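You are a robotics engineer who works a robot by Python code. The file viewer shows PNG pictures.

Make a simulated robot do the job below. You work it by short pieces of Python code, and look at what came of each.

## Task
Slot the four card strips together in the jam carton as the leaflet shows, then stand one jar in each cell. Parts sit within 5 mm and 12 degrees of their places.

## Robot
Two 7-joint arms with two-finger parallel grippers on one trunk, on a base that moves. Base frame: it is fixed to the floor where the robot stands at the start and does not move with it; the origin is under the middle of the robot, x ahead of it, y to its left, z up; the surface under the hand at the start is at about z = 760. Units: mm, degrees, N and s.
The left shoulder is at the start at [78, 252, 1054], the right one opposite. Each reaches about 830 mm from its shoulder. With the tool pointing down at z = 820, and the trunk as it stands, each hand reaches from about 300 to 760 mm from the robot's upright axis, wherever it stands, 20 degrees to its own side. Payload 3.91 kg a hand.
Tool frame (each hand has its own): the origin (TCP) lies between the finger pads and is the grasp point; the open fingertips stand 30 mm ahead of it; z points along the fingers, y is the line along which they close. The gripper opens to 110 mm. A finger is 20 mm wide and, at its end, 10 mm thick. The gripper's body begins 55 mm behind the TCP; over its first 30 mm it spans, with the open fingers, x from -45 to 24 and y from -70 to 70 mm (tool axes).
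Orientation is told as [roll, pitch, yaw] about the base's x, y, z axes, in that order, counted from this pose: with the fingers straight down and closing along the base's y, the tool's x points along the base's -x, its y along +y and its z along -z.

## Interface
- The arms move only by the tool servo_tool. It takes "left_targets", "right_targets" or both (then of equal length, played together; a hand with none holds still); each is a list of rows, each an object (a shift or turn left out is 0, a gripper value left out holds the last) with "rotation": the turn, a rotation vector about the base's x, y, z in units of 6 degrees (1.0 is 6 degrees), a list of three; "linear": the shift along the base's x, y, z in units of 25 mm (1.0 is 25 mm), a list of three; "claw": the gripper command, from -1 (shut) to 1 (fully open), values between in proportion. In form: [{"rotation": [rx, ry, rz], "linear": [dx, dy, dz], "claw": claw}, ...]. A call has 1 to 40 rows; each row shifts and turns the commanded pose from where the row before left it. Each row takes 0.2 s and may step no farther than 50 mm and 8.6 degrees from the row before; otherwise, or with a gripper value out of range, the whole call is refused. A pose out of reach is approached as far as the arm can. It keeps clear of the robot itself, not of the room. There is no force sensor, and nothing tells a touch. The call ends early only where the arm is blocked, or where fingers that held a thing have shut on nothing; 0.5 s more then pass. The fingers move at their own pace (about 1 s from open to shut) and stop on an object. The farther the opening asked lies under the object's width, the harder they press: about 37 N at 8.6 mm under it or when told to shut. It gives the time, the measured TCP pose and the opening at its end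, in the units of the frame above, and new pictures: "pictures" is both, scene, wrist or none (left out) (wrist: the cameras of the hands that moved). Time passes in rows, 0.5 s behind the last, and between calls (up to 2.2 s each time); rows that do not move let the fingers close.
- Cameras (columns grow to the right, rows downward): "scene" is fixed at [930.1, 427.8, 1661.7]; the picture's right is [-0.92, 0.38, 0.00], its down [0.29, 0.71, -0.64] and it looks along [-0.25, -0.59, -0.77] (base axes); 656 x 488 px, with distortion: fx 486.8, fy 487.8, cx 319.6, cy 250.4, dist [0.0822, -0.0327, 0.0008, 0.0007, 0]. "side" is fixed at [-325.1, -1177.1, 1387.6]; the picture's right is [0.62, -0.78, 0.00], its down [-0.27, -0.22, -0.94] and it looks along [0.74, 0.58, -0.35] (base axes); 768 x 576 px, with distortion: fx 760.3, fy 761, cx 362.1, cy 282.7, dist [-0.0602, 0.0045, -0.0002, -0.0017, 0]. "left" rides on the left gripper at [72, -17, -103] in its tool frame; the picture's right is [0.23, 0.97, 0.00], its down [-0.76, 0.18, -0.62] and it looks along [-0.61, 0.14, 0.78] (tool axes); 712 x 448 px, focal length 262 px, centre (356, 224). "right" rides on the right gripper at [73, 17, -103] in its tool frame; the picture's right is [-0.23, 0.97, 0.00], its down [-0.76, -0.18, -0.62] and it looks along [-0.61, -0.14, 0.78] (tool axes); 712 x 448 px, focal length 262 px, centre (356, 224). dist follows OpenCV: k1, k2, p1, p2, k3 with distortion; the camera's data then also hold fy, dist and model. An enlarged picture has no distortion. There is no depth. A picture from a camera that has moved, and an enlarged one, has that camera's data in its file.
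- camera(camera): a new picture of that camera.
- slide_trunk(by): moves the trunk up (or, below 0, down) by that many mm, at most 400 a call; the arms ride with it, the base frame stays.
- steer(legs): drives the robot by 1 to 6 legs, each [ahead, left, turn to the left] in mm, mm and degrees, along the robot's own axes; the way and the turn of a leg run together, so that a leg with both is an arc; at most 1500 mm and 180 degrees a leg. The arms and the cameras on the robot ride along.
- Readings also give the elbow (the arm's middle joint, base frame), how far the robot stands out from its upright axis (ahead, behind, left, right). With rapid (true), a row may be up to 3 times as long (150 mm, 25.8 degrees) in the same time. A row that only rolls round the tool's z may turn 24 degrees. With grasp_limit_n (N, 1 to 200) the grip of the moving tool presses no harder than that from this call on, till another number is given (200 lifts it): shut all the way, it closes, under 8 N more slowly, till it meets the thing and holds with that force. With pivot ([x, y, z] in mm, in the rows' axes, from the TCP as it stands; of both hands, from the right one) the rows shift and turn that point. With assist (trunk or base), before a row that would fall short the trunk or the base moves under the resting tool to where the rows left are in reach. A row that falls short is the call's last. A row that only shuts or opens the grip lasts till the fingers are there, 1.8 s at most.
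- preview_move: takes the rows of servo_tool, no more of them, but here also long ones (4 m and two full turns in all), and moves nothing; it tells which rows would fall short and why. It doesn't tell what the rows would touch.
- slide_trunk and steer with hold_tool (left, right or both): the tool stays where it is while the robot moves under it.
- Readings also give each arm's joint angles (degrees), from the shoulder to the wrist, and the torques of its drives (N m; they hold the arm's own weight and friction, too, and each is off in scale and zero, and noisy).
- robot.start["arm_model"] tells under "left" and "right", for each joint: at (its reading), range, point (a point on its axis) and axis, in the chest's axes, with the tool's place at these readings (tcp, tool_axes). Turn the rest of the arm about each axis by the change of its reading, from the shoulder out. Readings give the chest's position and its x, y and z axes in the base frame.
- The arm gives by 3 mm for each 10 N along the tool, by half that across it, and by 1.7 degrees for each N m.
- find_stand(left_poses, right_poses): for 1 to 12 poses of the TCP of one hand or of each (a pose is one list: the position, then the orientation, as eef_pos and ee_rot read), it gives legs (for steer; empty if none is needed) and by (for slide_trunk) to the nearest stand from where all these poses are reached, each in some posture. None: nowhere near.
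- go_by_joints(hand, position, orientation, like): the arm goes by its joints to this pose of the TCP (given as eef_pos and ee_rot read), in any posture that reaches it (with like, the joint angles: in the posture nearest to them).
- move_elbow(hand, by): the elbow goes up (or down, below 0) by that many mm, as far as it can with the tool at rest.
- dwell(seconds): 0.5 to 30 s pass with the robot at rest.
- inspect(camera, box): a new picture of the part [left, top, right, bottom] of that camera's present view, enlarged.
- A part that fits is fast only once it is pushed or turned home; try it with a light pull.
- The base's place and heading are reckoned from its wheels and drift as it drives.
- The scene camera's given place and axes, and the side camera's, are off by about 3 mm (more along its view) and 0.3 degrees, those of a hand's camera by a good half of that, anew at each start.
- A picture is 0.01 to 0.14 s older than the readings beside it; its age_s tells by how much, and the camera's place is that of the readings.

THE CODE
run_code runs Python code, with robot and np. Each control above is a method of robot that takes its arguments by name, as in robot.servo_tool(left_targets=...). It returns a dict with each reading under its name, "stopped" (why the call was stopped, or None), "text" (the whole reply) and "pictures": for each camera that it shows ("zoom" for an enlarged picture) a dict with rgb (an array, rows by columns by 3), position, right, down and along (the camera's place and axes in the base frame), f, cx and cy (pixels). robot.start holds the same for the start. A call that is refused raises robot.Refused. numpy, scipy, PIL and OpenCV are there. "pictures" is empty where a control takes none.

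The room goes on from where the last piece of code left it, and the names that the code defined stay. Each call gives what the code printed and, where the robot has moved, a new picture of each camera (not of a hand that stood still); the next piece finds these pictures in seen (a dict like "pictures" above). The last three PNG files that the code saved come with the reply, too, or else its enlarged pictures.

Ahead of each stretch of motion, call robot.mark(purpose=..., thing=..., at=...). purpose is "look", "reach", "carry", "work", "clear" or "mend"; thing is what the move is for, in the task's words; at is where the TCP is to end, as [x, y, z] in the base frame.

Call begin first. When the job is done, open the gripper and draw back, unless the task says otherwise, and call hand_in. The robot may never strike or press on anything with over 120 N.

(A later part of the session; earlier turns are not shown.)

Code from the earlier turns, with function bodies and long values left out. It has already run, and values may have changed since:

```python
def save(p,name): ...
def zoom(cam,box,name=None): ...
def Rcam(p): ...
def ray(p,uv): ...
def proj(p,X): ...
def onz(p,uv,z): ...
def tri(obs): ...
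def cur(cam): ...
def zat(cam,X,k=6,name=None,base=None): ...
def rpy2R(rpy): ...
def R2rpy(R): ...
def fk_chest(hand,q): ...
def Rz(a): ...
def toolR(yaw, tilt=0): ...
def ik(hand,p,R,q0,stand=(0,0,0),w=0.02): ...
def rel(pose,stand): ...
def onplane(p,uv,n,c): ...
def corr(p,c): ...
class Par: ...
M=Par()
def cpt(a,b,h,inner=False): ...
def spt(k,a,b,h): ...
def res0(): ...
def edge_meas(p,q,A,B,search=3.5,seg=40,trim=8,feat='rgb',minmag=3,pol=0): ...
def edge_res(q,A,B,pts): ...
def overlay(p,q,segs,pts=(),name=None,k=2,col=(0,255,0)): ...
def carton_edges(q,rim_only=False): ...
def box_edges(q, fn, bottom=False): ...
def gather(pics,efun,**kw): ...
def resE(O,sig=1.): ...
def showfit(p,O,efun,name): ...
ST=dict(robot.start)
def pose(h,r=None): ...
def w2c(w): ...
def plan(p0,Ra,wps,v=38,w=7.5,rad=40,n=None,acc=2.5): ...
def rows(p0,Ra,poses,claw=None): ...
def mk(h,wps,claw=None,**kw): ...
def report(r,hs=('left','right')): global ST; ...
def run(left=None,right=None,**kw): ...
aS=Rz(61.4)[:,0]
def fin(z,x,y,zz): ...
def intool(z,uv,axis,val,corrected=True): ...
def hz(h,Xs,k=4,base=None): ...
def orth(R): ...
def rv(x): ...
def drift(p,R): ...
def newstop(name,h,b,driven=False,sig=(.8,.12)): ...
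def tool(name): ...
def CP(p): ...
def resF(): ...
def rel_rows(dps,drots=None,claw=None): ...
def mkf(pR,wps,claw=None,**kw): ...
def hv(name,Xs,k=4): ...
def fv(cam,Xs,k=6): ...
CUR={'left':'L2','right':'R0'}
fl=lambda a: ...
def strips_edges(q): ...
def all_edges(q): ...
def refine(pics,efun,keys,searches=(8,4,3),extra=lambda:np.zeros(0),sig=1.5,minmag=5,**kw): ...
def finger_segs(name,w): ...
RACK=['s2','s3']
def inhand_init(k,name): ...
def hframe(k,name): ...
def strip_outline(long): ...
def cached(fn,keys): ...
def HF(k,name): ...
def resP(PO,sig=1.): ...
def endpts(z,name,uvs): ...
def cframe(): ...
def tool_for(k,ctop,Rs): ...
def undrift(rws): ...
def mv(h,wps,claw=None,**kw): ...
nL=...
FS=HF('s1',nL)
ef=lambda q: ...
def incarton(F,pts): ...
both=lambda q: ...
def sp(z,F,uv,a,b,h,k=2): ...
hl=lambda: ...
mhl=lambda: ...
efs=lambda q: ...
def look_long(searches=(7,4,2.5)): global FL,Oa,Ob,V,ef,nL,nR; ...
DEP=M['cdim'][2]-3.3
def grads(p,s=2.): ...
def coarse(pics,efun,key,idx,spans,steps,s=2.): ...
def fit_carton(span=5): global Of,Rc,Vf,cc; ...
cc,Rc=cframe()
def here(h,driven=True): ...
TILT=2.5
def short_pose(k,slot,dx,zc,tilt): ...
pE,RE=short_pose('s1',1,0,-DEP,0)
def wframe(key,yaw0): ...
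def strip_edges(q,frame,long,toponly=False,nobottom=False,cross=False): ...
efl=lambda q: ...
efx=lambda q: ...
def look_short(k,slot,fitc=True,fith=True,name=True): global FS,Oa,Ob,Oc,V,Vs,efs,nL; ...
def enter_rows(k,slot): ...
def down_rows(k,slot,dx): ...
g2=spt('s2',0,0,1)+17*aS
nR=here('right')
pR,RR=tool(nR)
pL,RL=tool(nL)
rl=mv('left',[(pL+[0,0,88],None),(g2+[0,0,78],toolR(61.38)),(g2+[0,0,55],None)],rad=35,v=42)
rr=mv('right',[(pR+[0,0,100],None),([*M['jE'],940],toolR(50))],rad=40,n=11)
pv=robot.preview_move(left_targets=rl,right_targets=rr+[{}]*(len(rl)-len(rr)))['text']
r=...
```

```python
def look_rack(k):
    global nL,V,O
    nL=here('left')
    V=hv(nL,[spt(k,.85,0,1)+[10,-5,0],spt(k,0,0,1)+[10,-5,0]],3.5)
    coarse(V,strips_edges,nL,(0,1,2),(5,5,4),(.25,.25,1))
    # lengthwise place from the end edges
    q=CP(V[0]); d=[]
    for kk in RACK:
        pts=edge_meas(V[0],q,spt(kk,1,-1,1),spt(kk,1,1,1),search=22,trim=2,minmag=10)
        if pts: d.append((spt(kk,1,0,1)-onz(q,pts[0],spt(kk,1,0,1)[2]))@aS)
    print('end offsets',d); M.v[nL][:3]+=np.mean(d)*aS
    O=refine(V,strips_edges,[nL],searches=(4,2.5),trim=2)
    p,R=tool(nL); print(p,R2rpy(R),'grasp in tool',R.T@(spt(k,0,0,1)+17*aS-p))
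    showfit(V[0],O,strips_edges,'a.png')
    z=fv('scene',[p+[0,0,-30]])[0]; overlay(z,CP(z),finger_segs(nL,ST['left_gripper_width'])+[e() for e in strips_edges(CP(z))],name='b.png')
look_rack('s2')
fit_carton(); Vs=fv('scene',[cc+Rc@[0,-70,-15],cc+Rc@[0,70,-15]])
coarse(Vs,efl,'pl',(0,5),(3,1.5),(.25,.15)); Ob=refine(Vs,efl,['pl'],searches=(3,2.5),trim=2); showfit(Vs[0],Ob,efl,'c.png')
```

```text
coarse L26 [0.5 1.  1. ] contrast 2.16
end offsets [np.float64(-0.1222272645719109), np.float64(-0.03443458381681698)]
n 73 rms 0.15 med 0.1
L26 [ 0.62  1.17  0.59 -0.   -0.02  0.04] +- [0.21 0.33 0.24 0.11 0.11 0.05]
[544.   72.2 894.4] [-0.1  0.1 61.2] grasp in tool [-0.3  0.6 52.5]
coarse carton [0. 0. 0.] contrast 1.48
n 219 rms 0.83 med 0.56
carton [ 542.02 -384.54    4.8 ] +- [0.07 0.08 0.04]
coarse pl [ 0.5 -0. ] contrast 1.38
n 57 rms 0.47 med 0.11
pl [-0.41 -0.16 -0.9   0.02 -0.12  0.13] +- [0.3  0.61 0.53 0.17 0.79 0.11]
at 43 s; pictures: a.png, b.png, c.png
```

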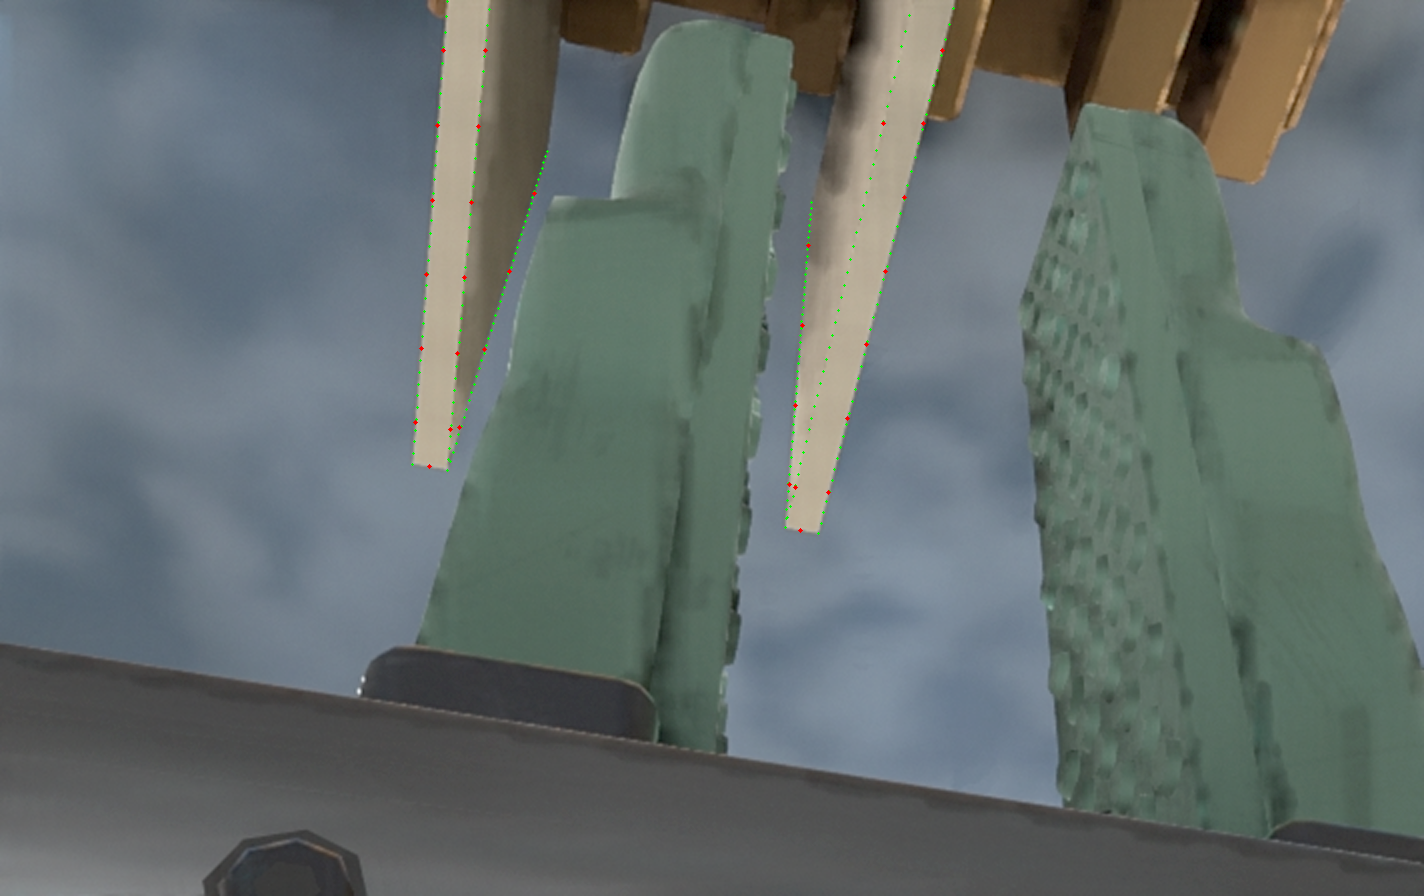

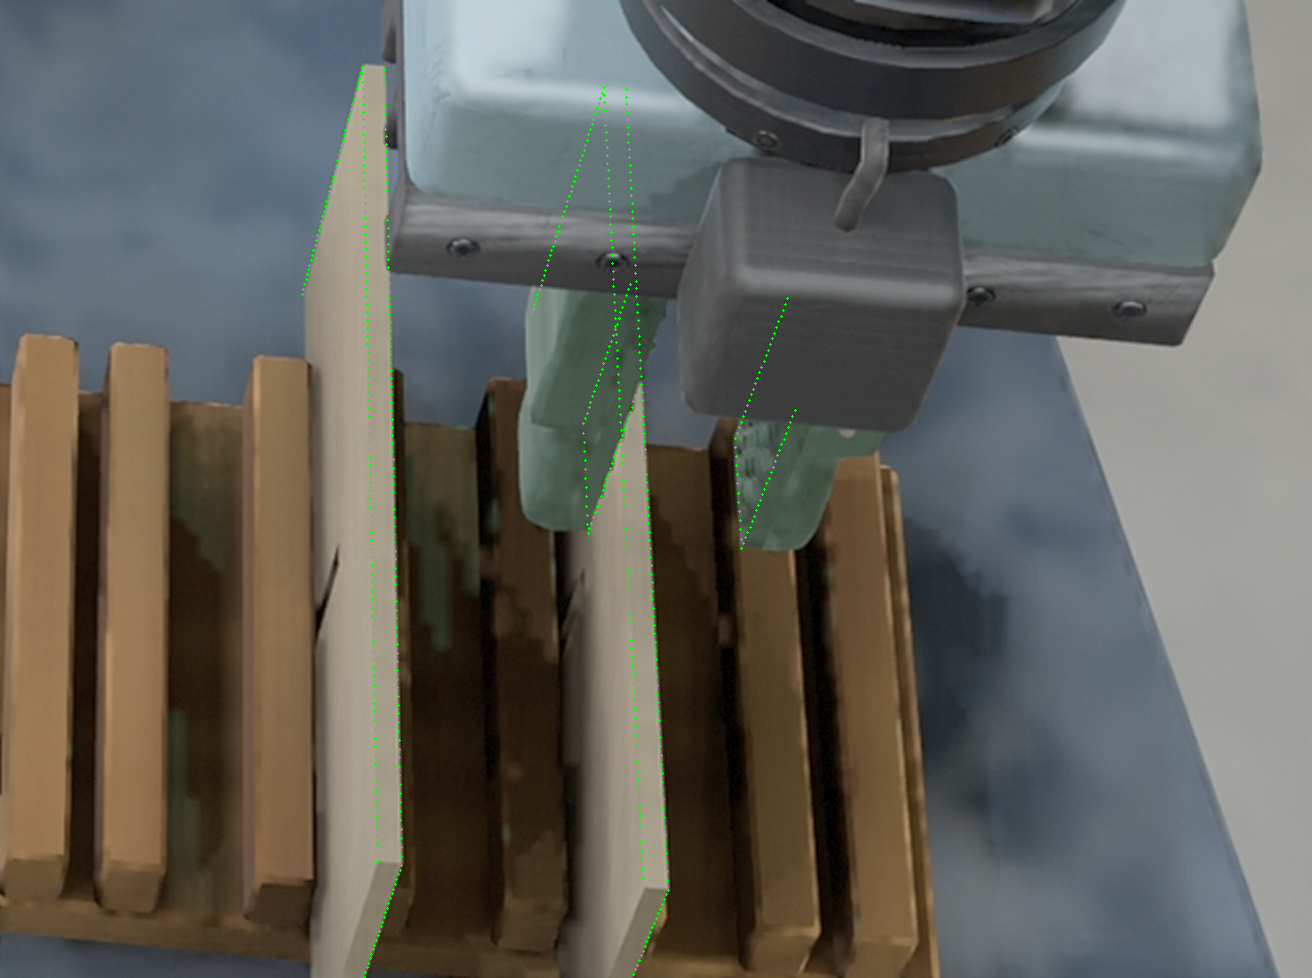

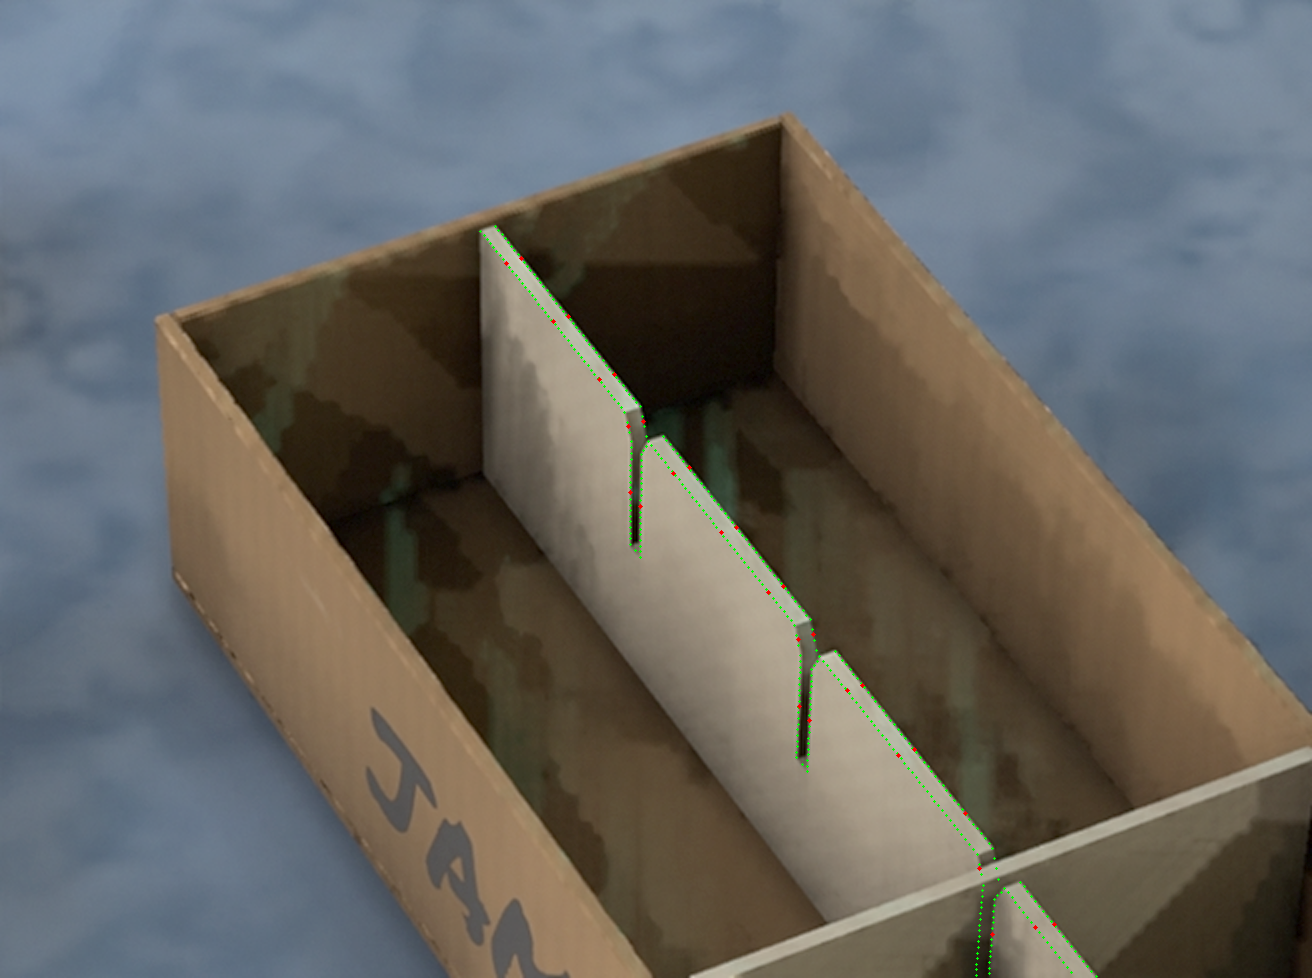

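```python
def fetch_short(k,slot,label):
    global nL,pE,RE
    g=spt(k,0,0,1)+17*aS
    r=run(left=mv('left',[(g+[0,0,35],toolR(M[k][2])),(g+[0,0,-4],None)],v=20,acc=2)+[{},{'claw':-1}])
    assert 1.5<r['left_gripper_width']<5
    M.add('h'+k,[17,0,-4,0.1,-.1,0.02],[1.2,.1,1,.1,.4,.1]); RACK.remove(k)
    p,R=g+[0,0,-4],toolR(M[k][2])
    pT,RT=short_pose(k,slot,-1.5,11,TILT); pE,RE=short_pose(k,slot,0,-DEP,0)
    rl=undrift(mkf((p,R),[(p+[0,0,115],None),(np.r_[pT[:2],p[2]+112]+[0,10,0],RT),(pT,RT)],v=42,rad=32))
    pv=robot.preview_move(left_targets=rl+rows(pT,RT,plan(pT,RT,[(pE,RE)])))['text']; print(len(rl),pv)
    if 'every row' in pv:
        robot.mark(purpose='carry',thing=label,at=fl(pE)); run(left=rl)
fetch_short('s2',0,'second short card strip')
look_short('s2',0)
```

```text
t 44.5 stopped None base [154.9, -353.8, 3.6] chest [215.1, -347.1, 1065.8]
left [542.2, 71.2, 837.1] [0.1, 0.2, 62.1] w 2.5 q [123.1, 80.8, -95.4, 121.4, -92.4, 85.7, -80.9] elbow [280.7, 233.1, 1052.1] 
   tq [9.69, -0.38, 7.95, -0.91, -0.15, -0.06, -0.21]
17 every row is in reach
t 48.3 stopped None base [154.9, -353.8, 3.6] chest [214.5, -348.1, 1064.2]
left [560.7, -383.0, 910.6] [0.0, 3.0, 5.2] w 2.5 q [131.2, 5.2, -90.5, 99.9, -78.7, 88.5, -83.9] elbow [548.0, -76.2, 1103.9] 
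   tq [16.52, 1.4, 8.38, -1.85, -0.15, -0.14, -0.19]
coarse carton [0. 0. 0.] contrast 1.44
n 196 rms 0.89 med 0.59
carton [ 541.93 -384.54    4.82] +- [0.07 0.08 0.05]
coarse L27 [1.  1.5 1. ] contrast 1.85
n 145 rms 1.32 med 0.96
L27 [ 0.95  1.49  0.99  0.03 -0.08  0.02] +- [0.18 0.23 0.06 0.06 0.08 0.03]
coarse pl [-0.5  0.1] contrast 1.8
coarse pl [0.1] contrast 1.38
n 119 rms 0.41 med 0.11
pl [-0.75 -0.02 -1.47 -0.07  0.05  0.26] +- [0.09 0.21 0.19 0.11 0.3  0.05]
L27 [1.18 1.25 0.98 0.09 0.   0.05] +- [0.2  0.29 0.1  0.08 0.1  0.04]
n 64 rms 0.6 med 0.3
pl [-0.71 -0.2  -1.4  -0.06  0.08  0.26] +- [0.08 0.19 0.19 0.11 0.3  0.05]
L27 [1.31 0.96 1.01 0.14 0.05 0.06] +- [0.18 0.25 0.1  0.07 0.09 0.04]
hs2 [15.8  -0.03 -4.44  0.07 -0.51  0.01] +- [0.3  0.06 0.27 0.06 0.22 0.07]
long
(0.0, 0, 0) -> [-0.71, -0.2, -1.4]
(0.0, 0, -35) -> [-0.76, -0.23, -36.4]
short
(-73.6, 0, -70) -> [-73.67, 0.09, 14.15]
(0, 0, -70) -> [-0.14, 0.2, 10.9]
(73.6, 0, -70) -> [73.39, 0.32, 7.65]
(0, 0, 0) -> [2.95, 0.2, 80.83]
at 48 s; pictures: scene, left, side, a.png, b.png
```

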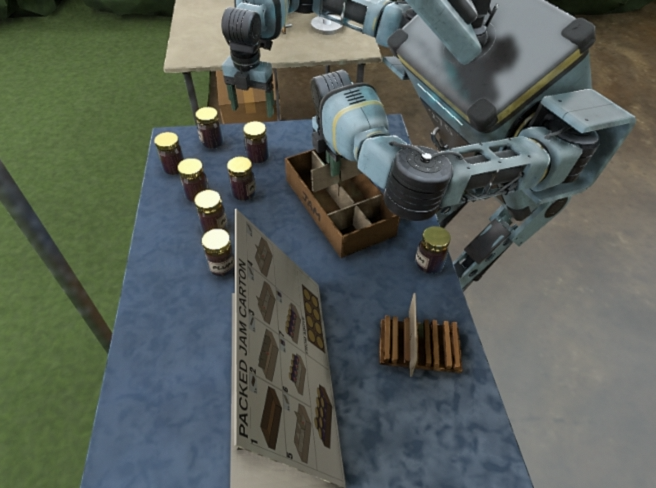

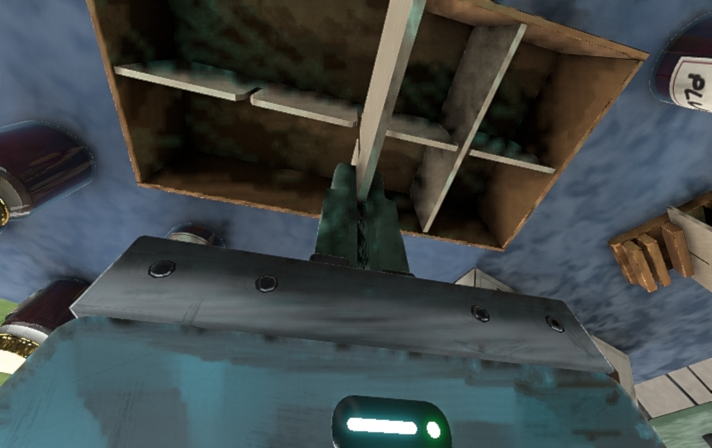

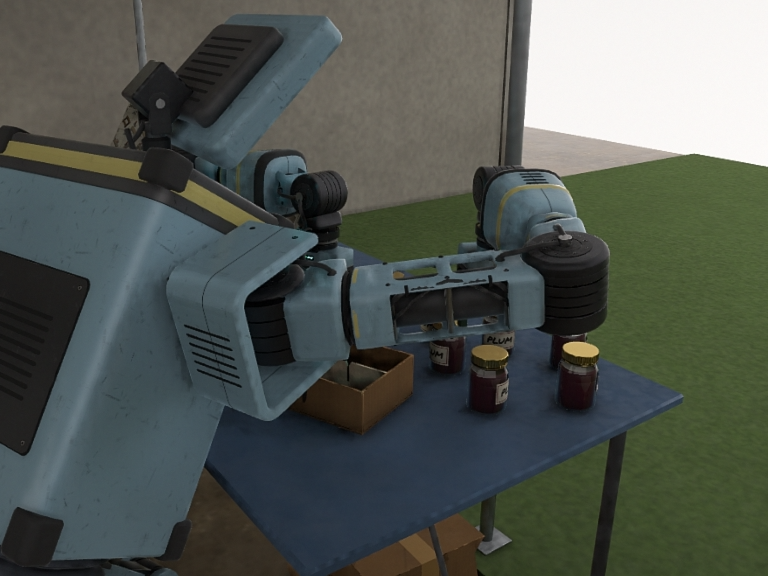

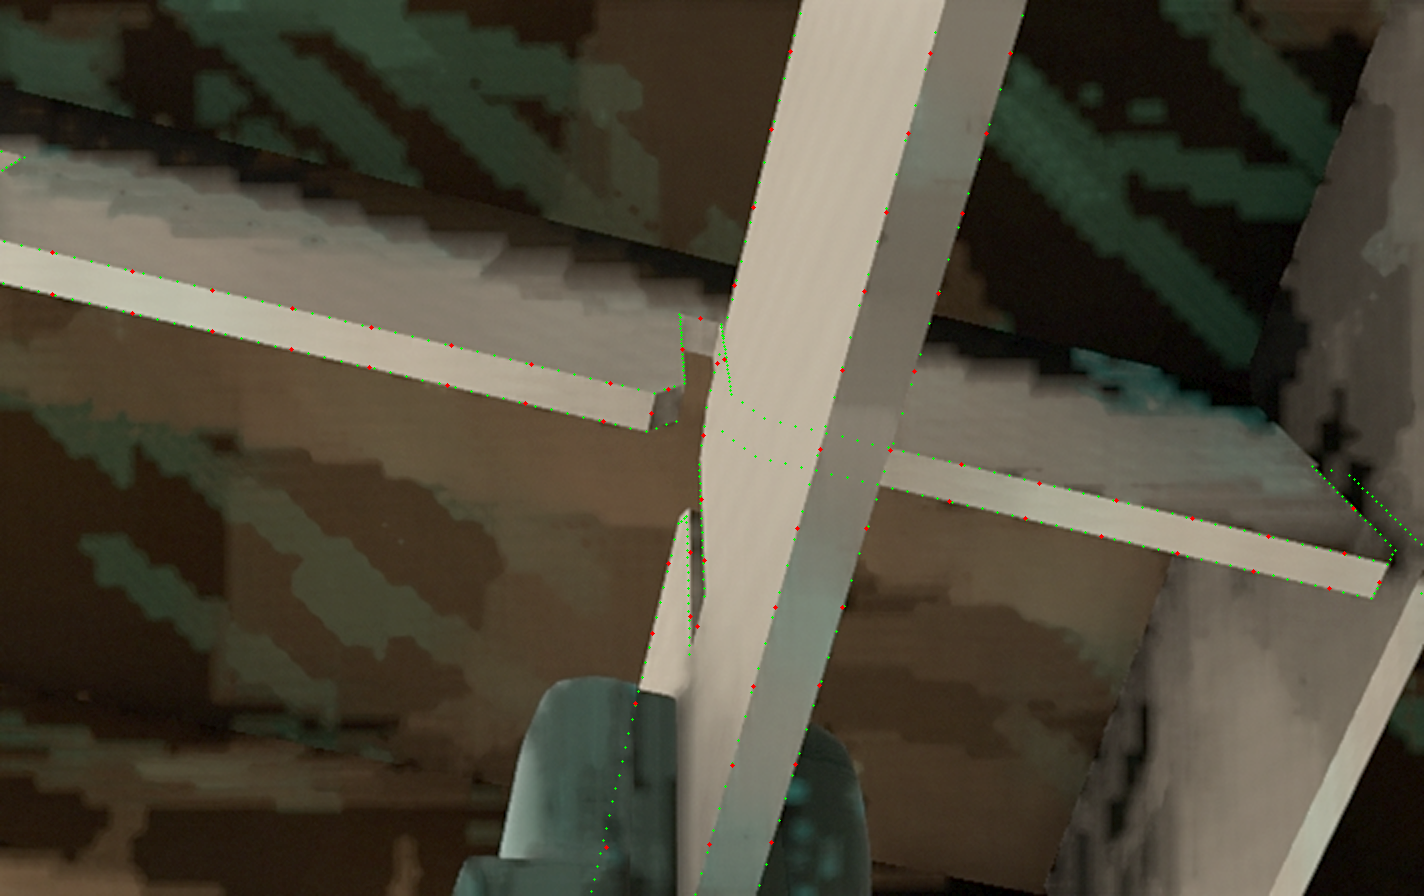

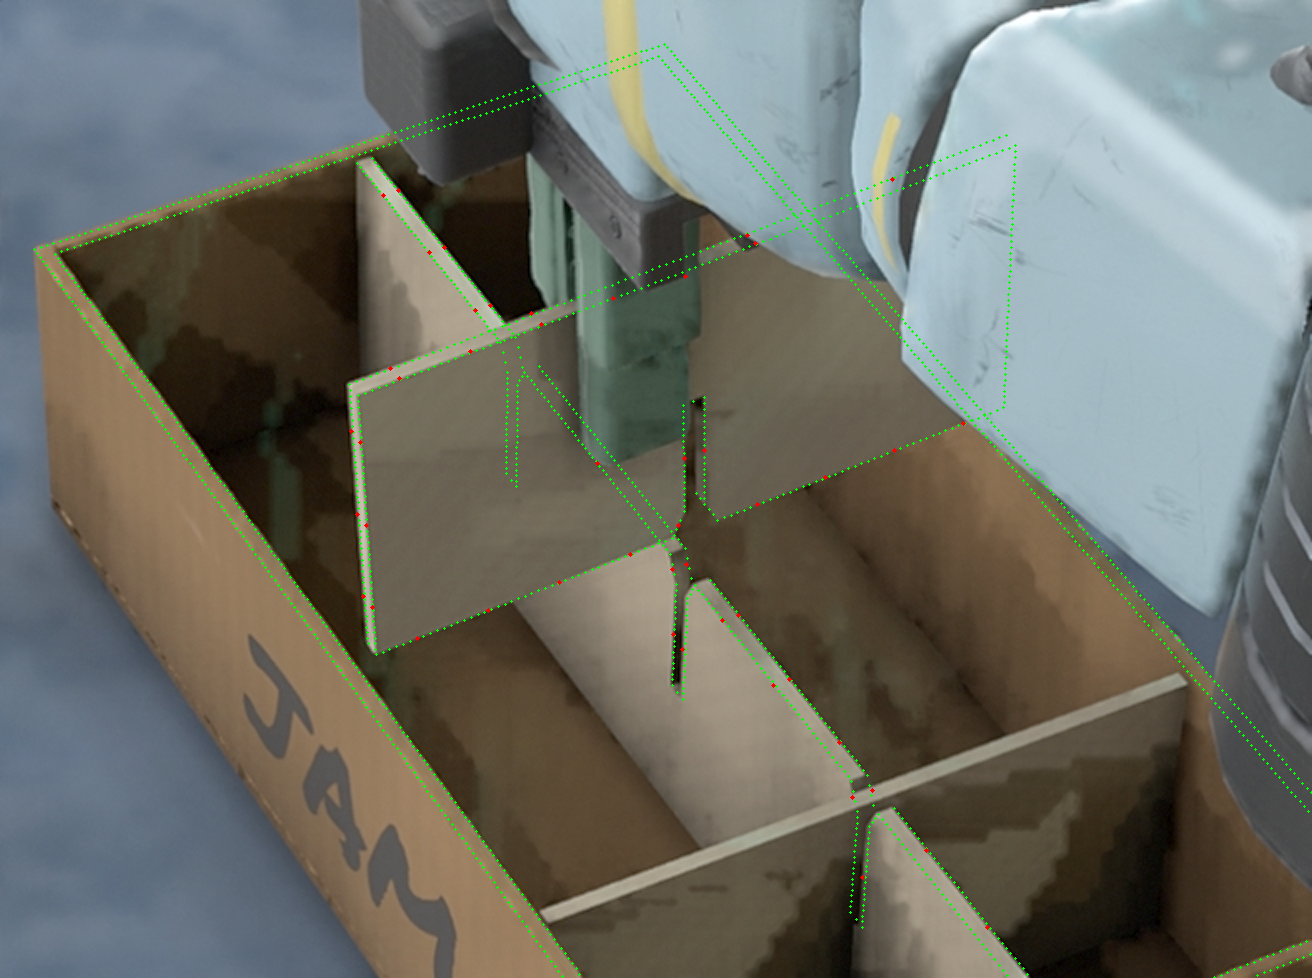

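```python
def enter_rows(k,slot):
    ps=[short_pose(k,slot,dx,zc,t) for dx,zc,t in[(-1.8,5.5,2.5),(-1.5,1.2,2.5),(.2,.3,2.5),(.2,-2.7,2.4),(.1,-6,1.9)]]
    return undrift(rows(*tool(CUR['left']),ps))
def home_rows(k,slot,dx):
    ps=[short_pose(k,slot,x,zc,t) for x,zc,t in[(dx*.6,-7.5,.9),(dx,-10,0),(dx,-17,0),(dx,-27,0),(dx,-39,0),(dx,-51,0),(dx,-62,0),(dx,-69,0),(dx,-72.7,0)]]
    return undrift(rows(*tool(CUR['left']),ps))
def seat(k,slot,label):
    r=run(left=enter_rows(k,slot))
    M.add('h'+k,M['h'+k],[.2,.1,.2,.1,.25,.1])
    look_short(k,slot)
    c1,Rs=FS(); zs_=[(c1+Rs@[a,0,-70]-cc)[2] for a in(-73,73)]
    if max(zs_)<-2 and r['left_joint torques'][0]>15:
        robot.mark(purpose='work',thing=label,at=fl(pE))
        run(left=home_rows(k,slot,-.4)); look_short(k,slot)
seat('s2',0,'second short card strip')
```

```text
t 49.6 stopped None base [154.9, -353.8, 3.6] chest [214.4, -348.0, 1064.2]
left [560.2, -383.4, 893.5] [0.2, 2.3, 5.2] w 2.5 q [130.0, 5.0, -92.0, 100.5, -80.9, 87.3, -83.2] elbow [551.4, -79.0, 1095.0] 
   tq [16.13, 0.76, 8.67, -1.84, -0.09, -0.13, -0.21]
coarse carton [0. 0. 0.] contrast 1.44
n 193 rms 0.92 med 0.64
carton [ 541.87 -384.54    4.83] +- [0.07 0.08 0.04]
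coarse L28 [-0.8  1.   1. ] contrast 1.79
n 138 rms 1.54 med 1.12
L28 [-0.73  1.08  0.8   0.   -0.    0.09] +- [0.17 0.23 0.06 0.06 0.08 0.03]
coarse pl [-0.2 -0.2] contrast 1.78
coarse pl [0.1] contrast 1.3
n 125 rms 0.55 med 0.14
pl [-0.74 -0.42 -1.57 -0.02  0.2   0.19] +- [0.09 0.21 0.18 0.11 0.29 0.05]
L28 [-0.48  0.77  0.79  0.07  0.08  0.12] +- [0.18 0.26 0.09 0.07 0.1  0.04]
n 59 rms 0.56 med 0.27
pl [-0.71 -0.45 -1.55 -0.03  0.23  0.2 ] +- [0.08 0.17 0.17 0.11 0.29 0.04]
L28 [-0.4   0.72  0.77  0.08  0.12  0.13] +- [0.15 0.19 0.09 0.06 0.09 0.04]
hs2 [15.77 -0.03 -4.34  0.03 -0.45  0.01] +- [0.16 0.06 0.16 0.06 0.18 0.07]
long
(0.0, 0, 0) -> [-0.71, -0.45, -1.55]
(0.0, 0, -35) -> [-0.85, -0.47, -36.55]
short
(-73.6, 0, -70) -> [-73.28, -0.12, -3.54]
(0, 0, -70) -> [0.28, -0.04, -5.89]
(73.6, 0, -70) -> [73.84, 0.03, -8.25]
(0, 0, 0) -> [2.52, -0.42, 64.07]
t 51.7 stopped None base [154.9, -353.8, 3.6] chest [214.2, -347.9, 1064.3]
left [558.3, -384.0, 830.0] [-0.2, 0.2, 5.3] w 2.5 q [124.6, 4.5, -97.7, 102.2, -89.6, 82.0, -80.7] elbow [549.7, -76.8, 1062.1] 
   tq [15.22, 0.23, 7.31, -1.26, 0.16, -0.15, -0.32]
coarse carton [0. 0. 0.] contrast 1.45
n 181 rms 0.83 med 0.59
carton [ 541.91 -384.56    4.85] +- [0.07 0.08 0.04]
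coarse L29 [0.  1.8 2. ] contrast 1.34
n 48 rms 1.27 med 0.47
L29 [-0.03  1.49  2.08  0.08  0.05 -0.01] +- [0.15 0.33 0.04 0.07 0.09 0.07]
coarse pl [ 0.5 -0.2] contrast 1.77
coarse pl [0.8] contrast 1.67
n 127 rms 0.47 med 0.09
pl [-0.38  0.23 -1.34  0.01 -0.02  0.1 ] +- [0.13 0.3  0.13 0.08 0.28 0.07]
L29 [ 0.01  1.41  2.08  0.1   0.05 -0.  ] +- [0.14 0.29 0.08 0.07 0.1  0.07]
n 37 rms 0.63 med 0.25
pl [-0.35  0.07 -1.32  0.03 -0.01  0.11] +- [0.12 0.23 0.12 0.08 0.27 0.07]
L29 [0.06 1.26 2.09 0.12 0.06 0.01] +- [0.12 0.21 0.07 0.06 0.1  0.06]
hs2 [15.83 -0.04 -4.47  0.05 -0.49  0.01] +- [0.19 0.05 0.17 0.08 0.2  0.08]
long
(0.0, 0, 0) -> [-0.35, 0.07, -1.32]
(0.0, 0, -35) -> [-0.34, 0.09, -36.32]
short
(-73.6, 0, -70) -> [-73.15, -0.7, -71.36]
(0, 0, -70) -> [0.45, -0.58, -71.06]
(73.6, 0, -70) -> [74.05, -0.47, -70.76]
(0, 0, 0) -> [0.17, -0.48, -1.06]
at 52 s; pictures: scene, left, side, a.png, b.png
```

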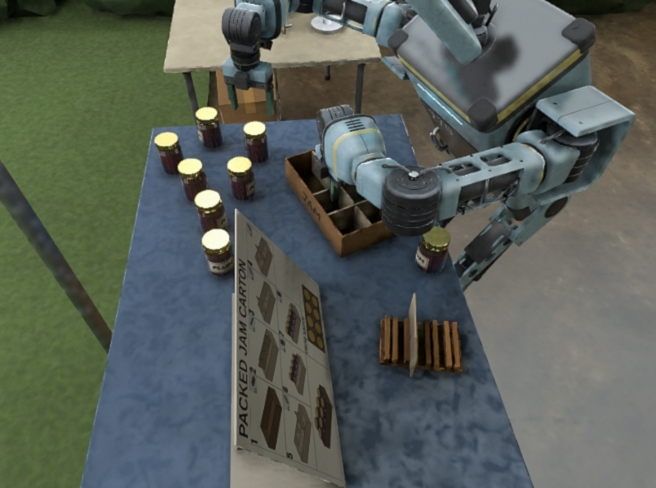

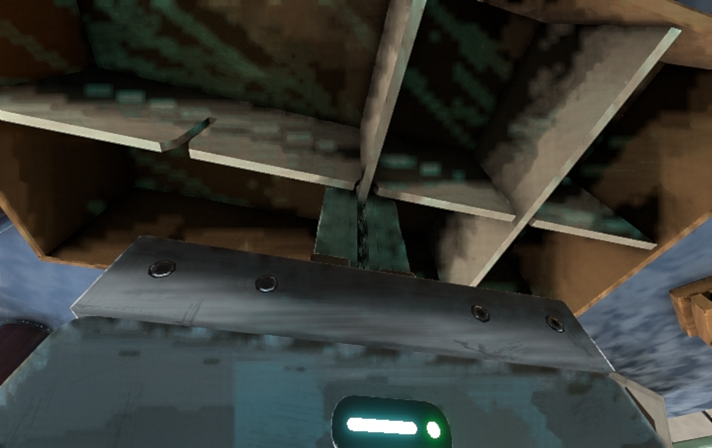

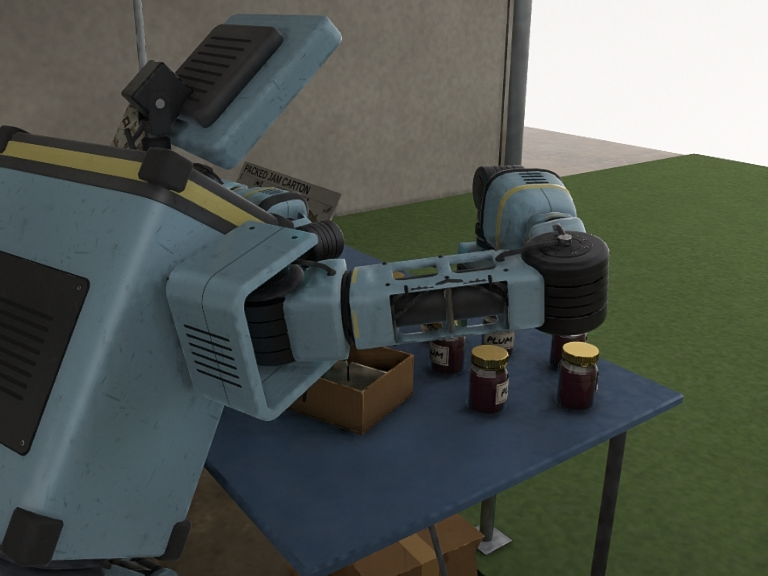

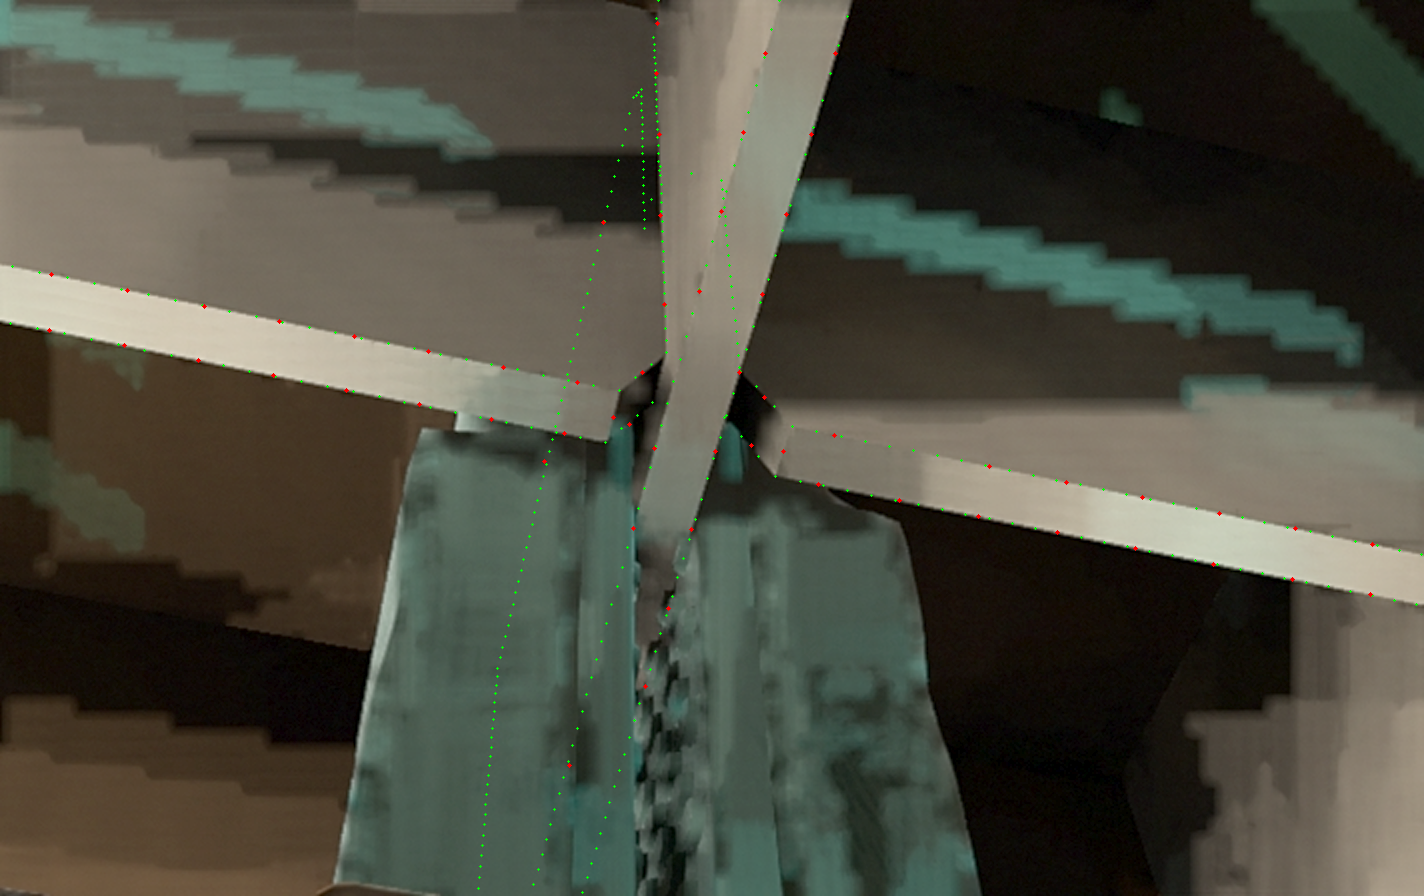

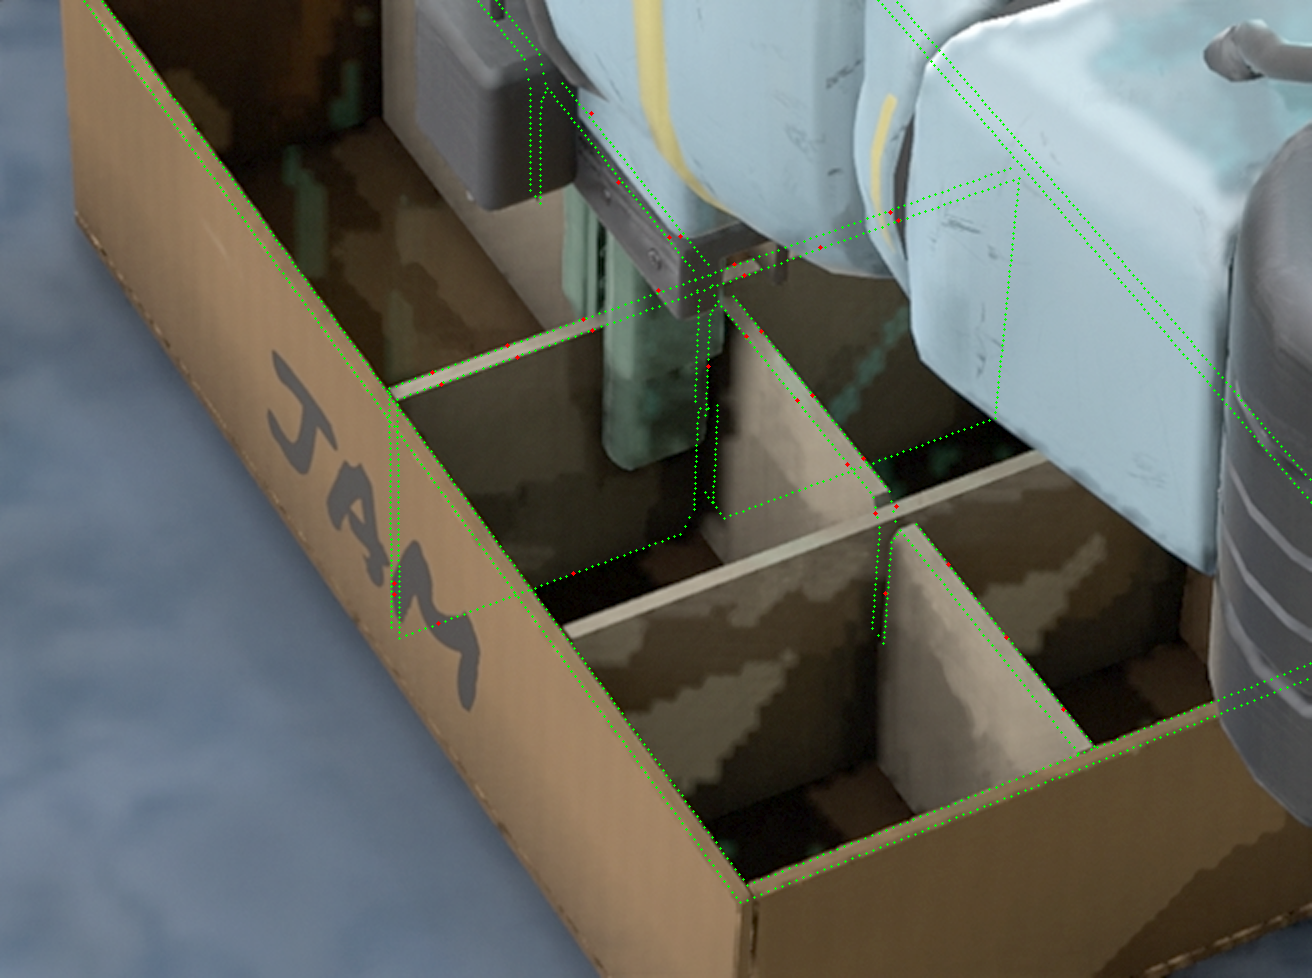

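```python
g3=spt('s3',0,0,1)+17*aS; pL,RL=tool(nL)
robot.mark(purpose='clear',thing='second short card strip',at=fl(pL+[0,0,85]))
r=run(left=[{'claw':w2c(22)}])
rl=mv('left',[(pL+[0,0,88],None),(g3+[0,0,78],toolR(61.4)),(g3+[0,0,56],None)],rad=35,v=42)
pv=robot.preview_move(left_targets=rl)['text']; print(len(rl),pv)
if 'every row' in pv and r['left_gripper_width']>18:
    robot.mark(purpose='reach',thing='third short card strip',at=fl(g3+[0,0,-4]))
    r=run(left=rl); look_rack('s3')
```

```text
t 52.2 stopped None base [154.9, -353.8, 3.6] chest [214.4, -347.9, 1064.2]
left [559.0, -384.0, 829.1] [-0.2, 0.2, 5.2] w 21.5 q [124.6, 4.5, -97.8, 102.2, -89.7, 81.9, -80.7] elbow [552.5, -77.4, 1058.7] 
   tq [15.82, 0.46, 8.36, -1.35, -0.03, -0.08, -0.29]
15 every row is in reach
t 55.7 stopped None base [154.9, -353.8, 3.6] chest [214.6, -347.9, 1065.4]
left [574.1, 53.8, 896.4] [-0.1, 0.2, 61.2] w 21.5 q [131.7, 74.1, -94.9, 116.5, -85.9, 92.3, -79.9] elbow [314.4, 224.7, 1069.5] 
   tq [10.66, -2.1, 7.81, -1.52, -0.16, -0.06, -0.26]
coarse L30 [-0.2  1.8 -1. ] contrast 2.28
end offsets [np.float64(-0.28164056053871517)]
n 34 rms 0.42 med 0.07
L30 [-0.8   0.55  0.24 -0.   -0.01  0.01] +- [0.37 0.8  0.99 0.12 0.11 0.08]
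[575.1  53.4 895.9] [-0.1  0.2 60.9] grasp in tool [-2.2 -3.1 54.1]
at 56 s; pictures: scene, left, side, a.png, b.png
```

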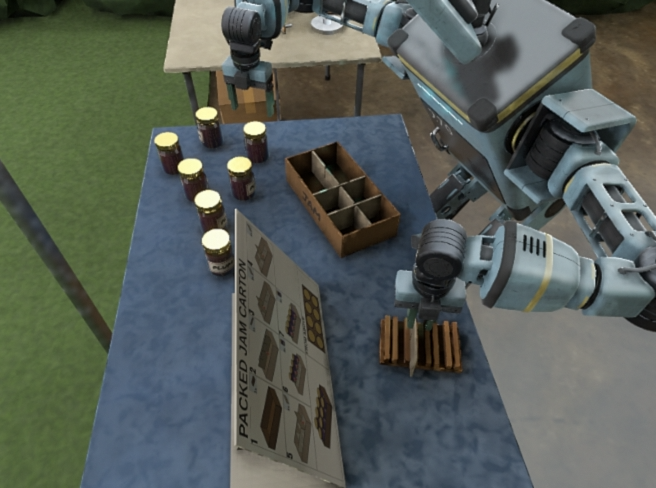

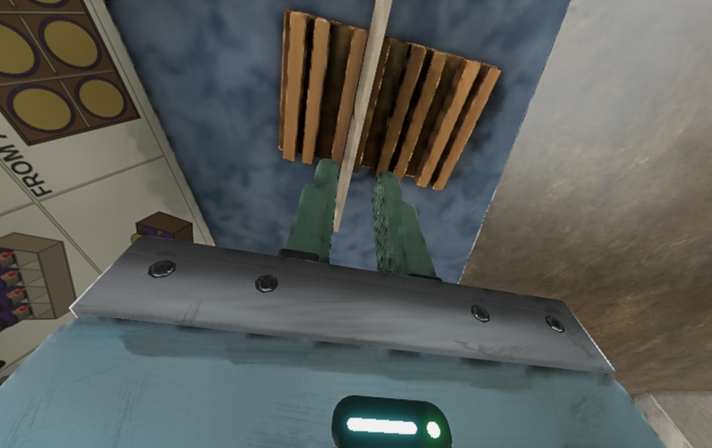

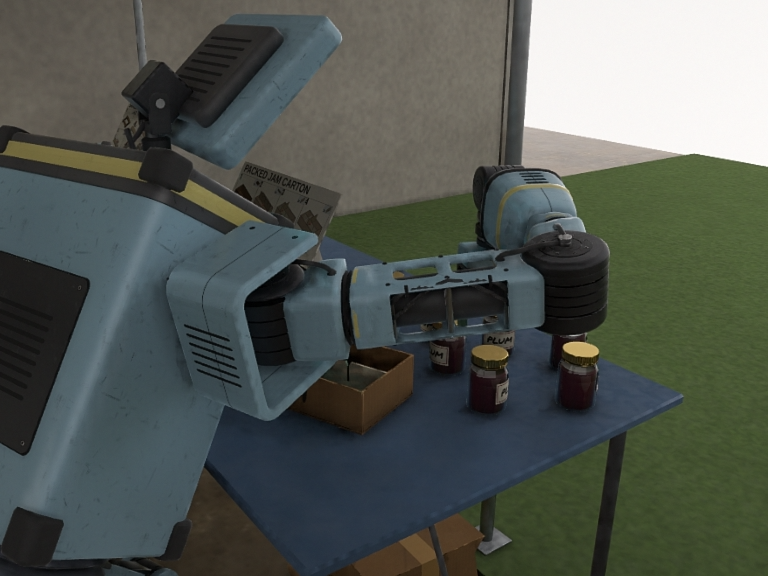

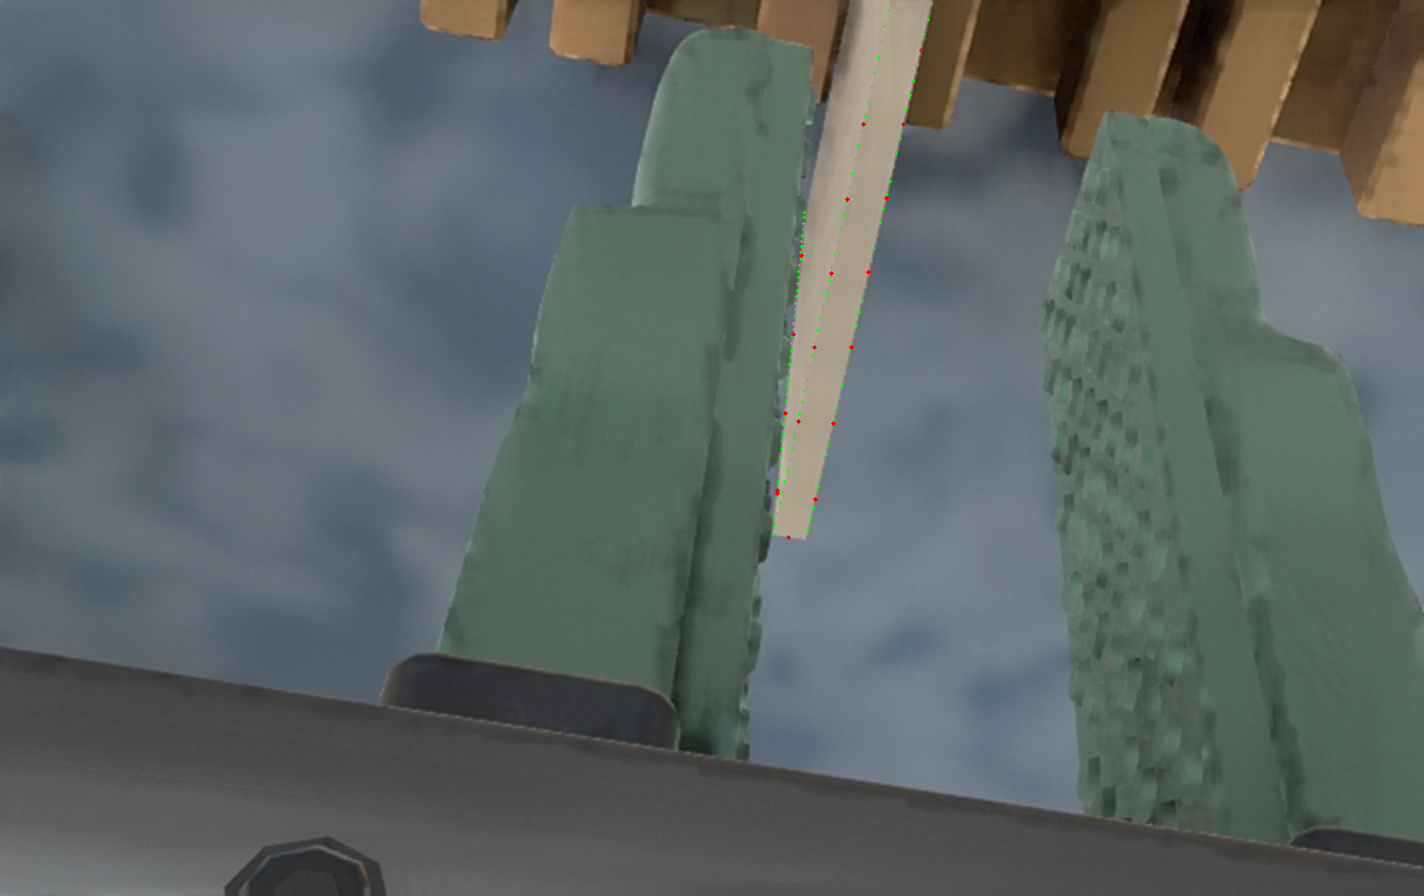

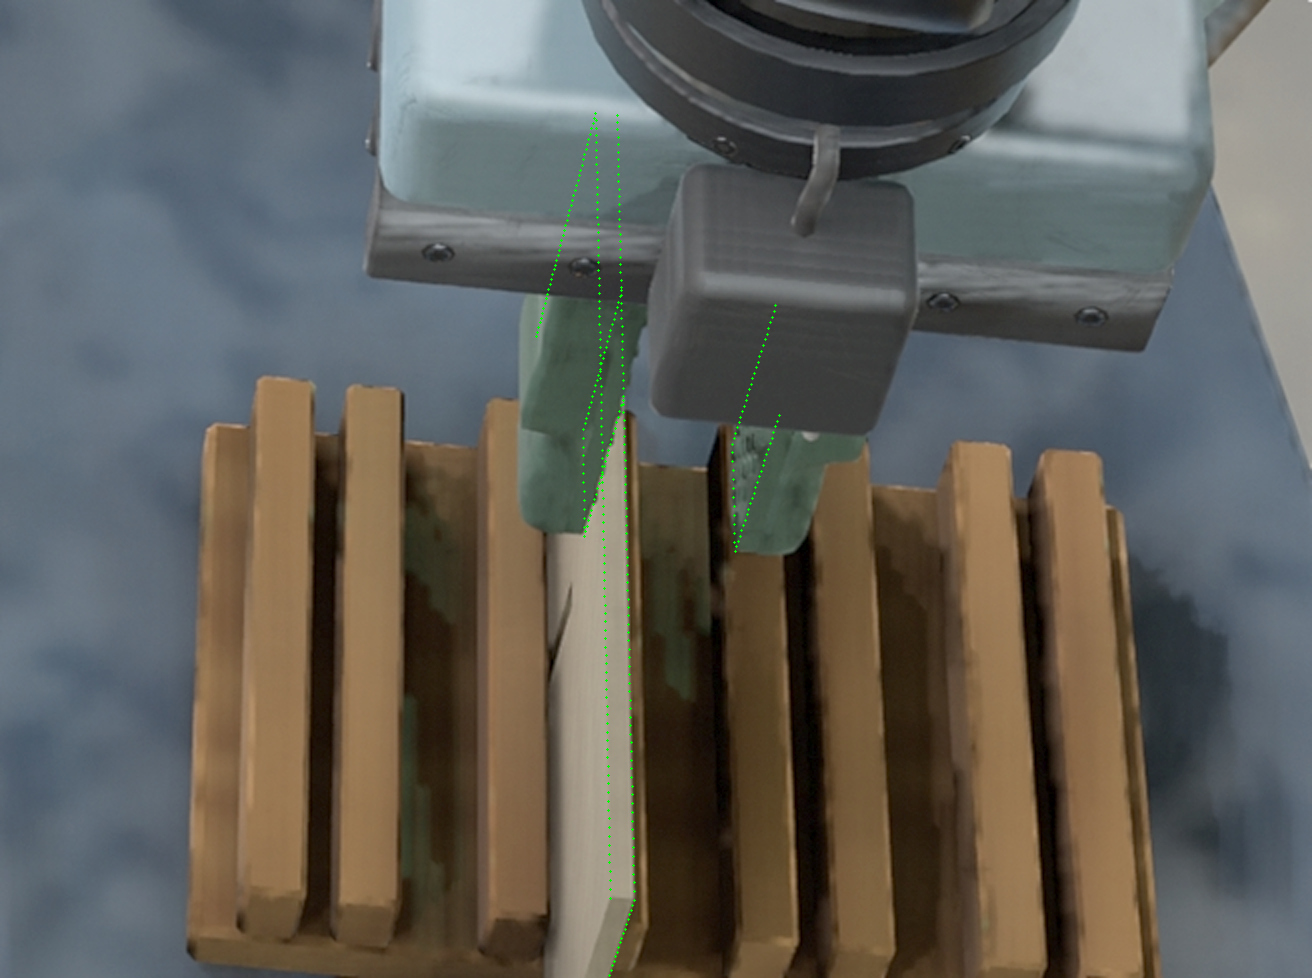

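```python
fetch_short('s3',-1,'third short card strip')
M.add('hs3',[16,0,-4.3,0.07,-.3,0.02],[1.2,.1,1,.1,.4,.1])
look_short('s3',-1)
```

```text
t 57.4 stopped None base [154.9, -353.8, 3.6] chest [214.6, -347.9, 1065.3]
left [578.7, 52.1, 839.0] [-0.1, 0.2, 62.1] w 2.6 q [124.7, 73.3, -97.3, 115.6, -91.6, 84.8, -78.9] elbow [322.0, 224.0, 1053.6] 
   tq [11.48, -0.68, 8.34, -1.08, -0.08, -0.01, -0.25]
18 every row is in reach
t 61.5 stopped None base [154.9, -353.8, 3.6] chest [215.9, -347.5, 1062.5]
left [569.6, -457.7, 912.4] [0.3, 2.6, 5.4] w 2.7 q [132.4, -8.0, -90.9, 84.4, -77.8, 88.9, -85.8] elbow [540.7, -149.5, 1107.1] 
   tq [16.59, 2.35, 8.48, -1.93, -0.13, -0.13, -0.19]
coarse carton [0. 0. 0.] contrast 1.46
n 191 rms 0.91 med 0.61
carton [ 541.86 -384.51    4.79] +- [0.07 0.08 0.04]
coarse L31 [-1.   1.5  1. ] contrast 1.77
n 117 rms 1.31 med 0.59
L31 [-0.96  1.73  0.94 -0.06 -0.02  0.08] +- [0.19 0.17 0.15 0.07 0.11 0.04]
coarse pl [-0.5  0.1] contrast 1.79
coarse pl [-0.1] contrast 1.25
n 118 rms 0.5 med 0.09
pl [-0.76 -0.01 -1.5  -0.04  0.09  0.21] +- [0.09 0.17 0.24 0.14 0.3  0.06]
L31 [-0.8   1.52  0.82  0.02  0.01  0.12] +- [0.22 0.21 0.21 0.09 0.11 0.06]
n 64 rms 0.57 med 0.32
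pl [-0.73 -0.05 -1.45 -0.03  0.12  0.21] +- [0.09 0.17 0.23 0.14 0.3  0.06]
L31 [-0.71  1.44  0.81  0.05  0.04  0.13] +- [0.2  0.21 0.21 0.09 0.11 0.06]
hs3 [16.89 -0.01 -4.45  0.05 -0.39  0.04] +- [0.3  0.06 0.22 0.06 0.22 0.07]
long
(-75.4, 0, 0) -> [-0.45, -75.44, -1.41]
(-75.4, 0, -35) -> [-0.53, -75.46, -36.41]
short
(-73.6, 0, -70) -> [-72.61, -74.83, 16.04]
(0, 0, -70) -> [0.93, -74.44, 13.16]
(73.6, 0, -70) -> [74.47, -74.05, 10.28]
(0, 0, 0) -> [3.67, -74.87, 83.11]
at 61 s; pictures: scene, left, side, a.png, b.png
```

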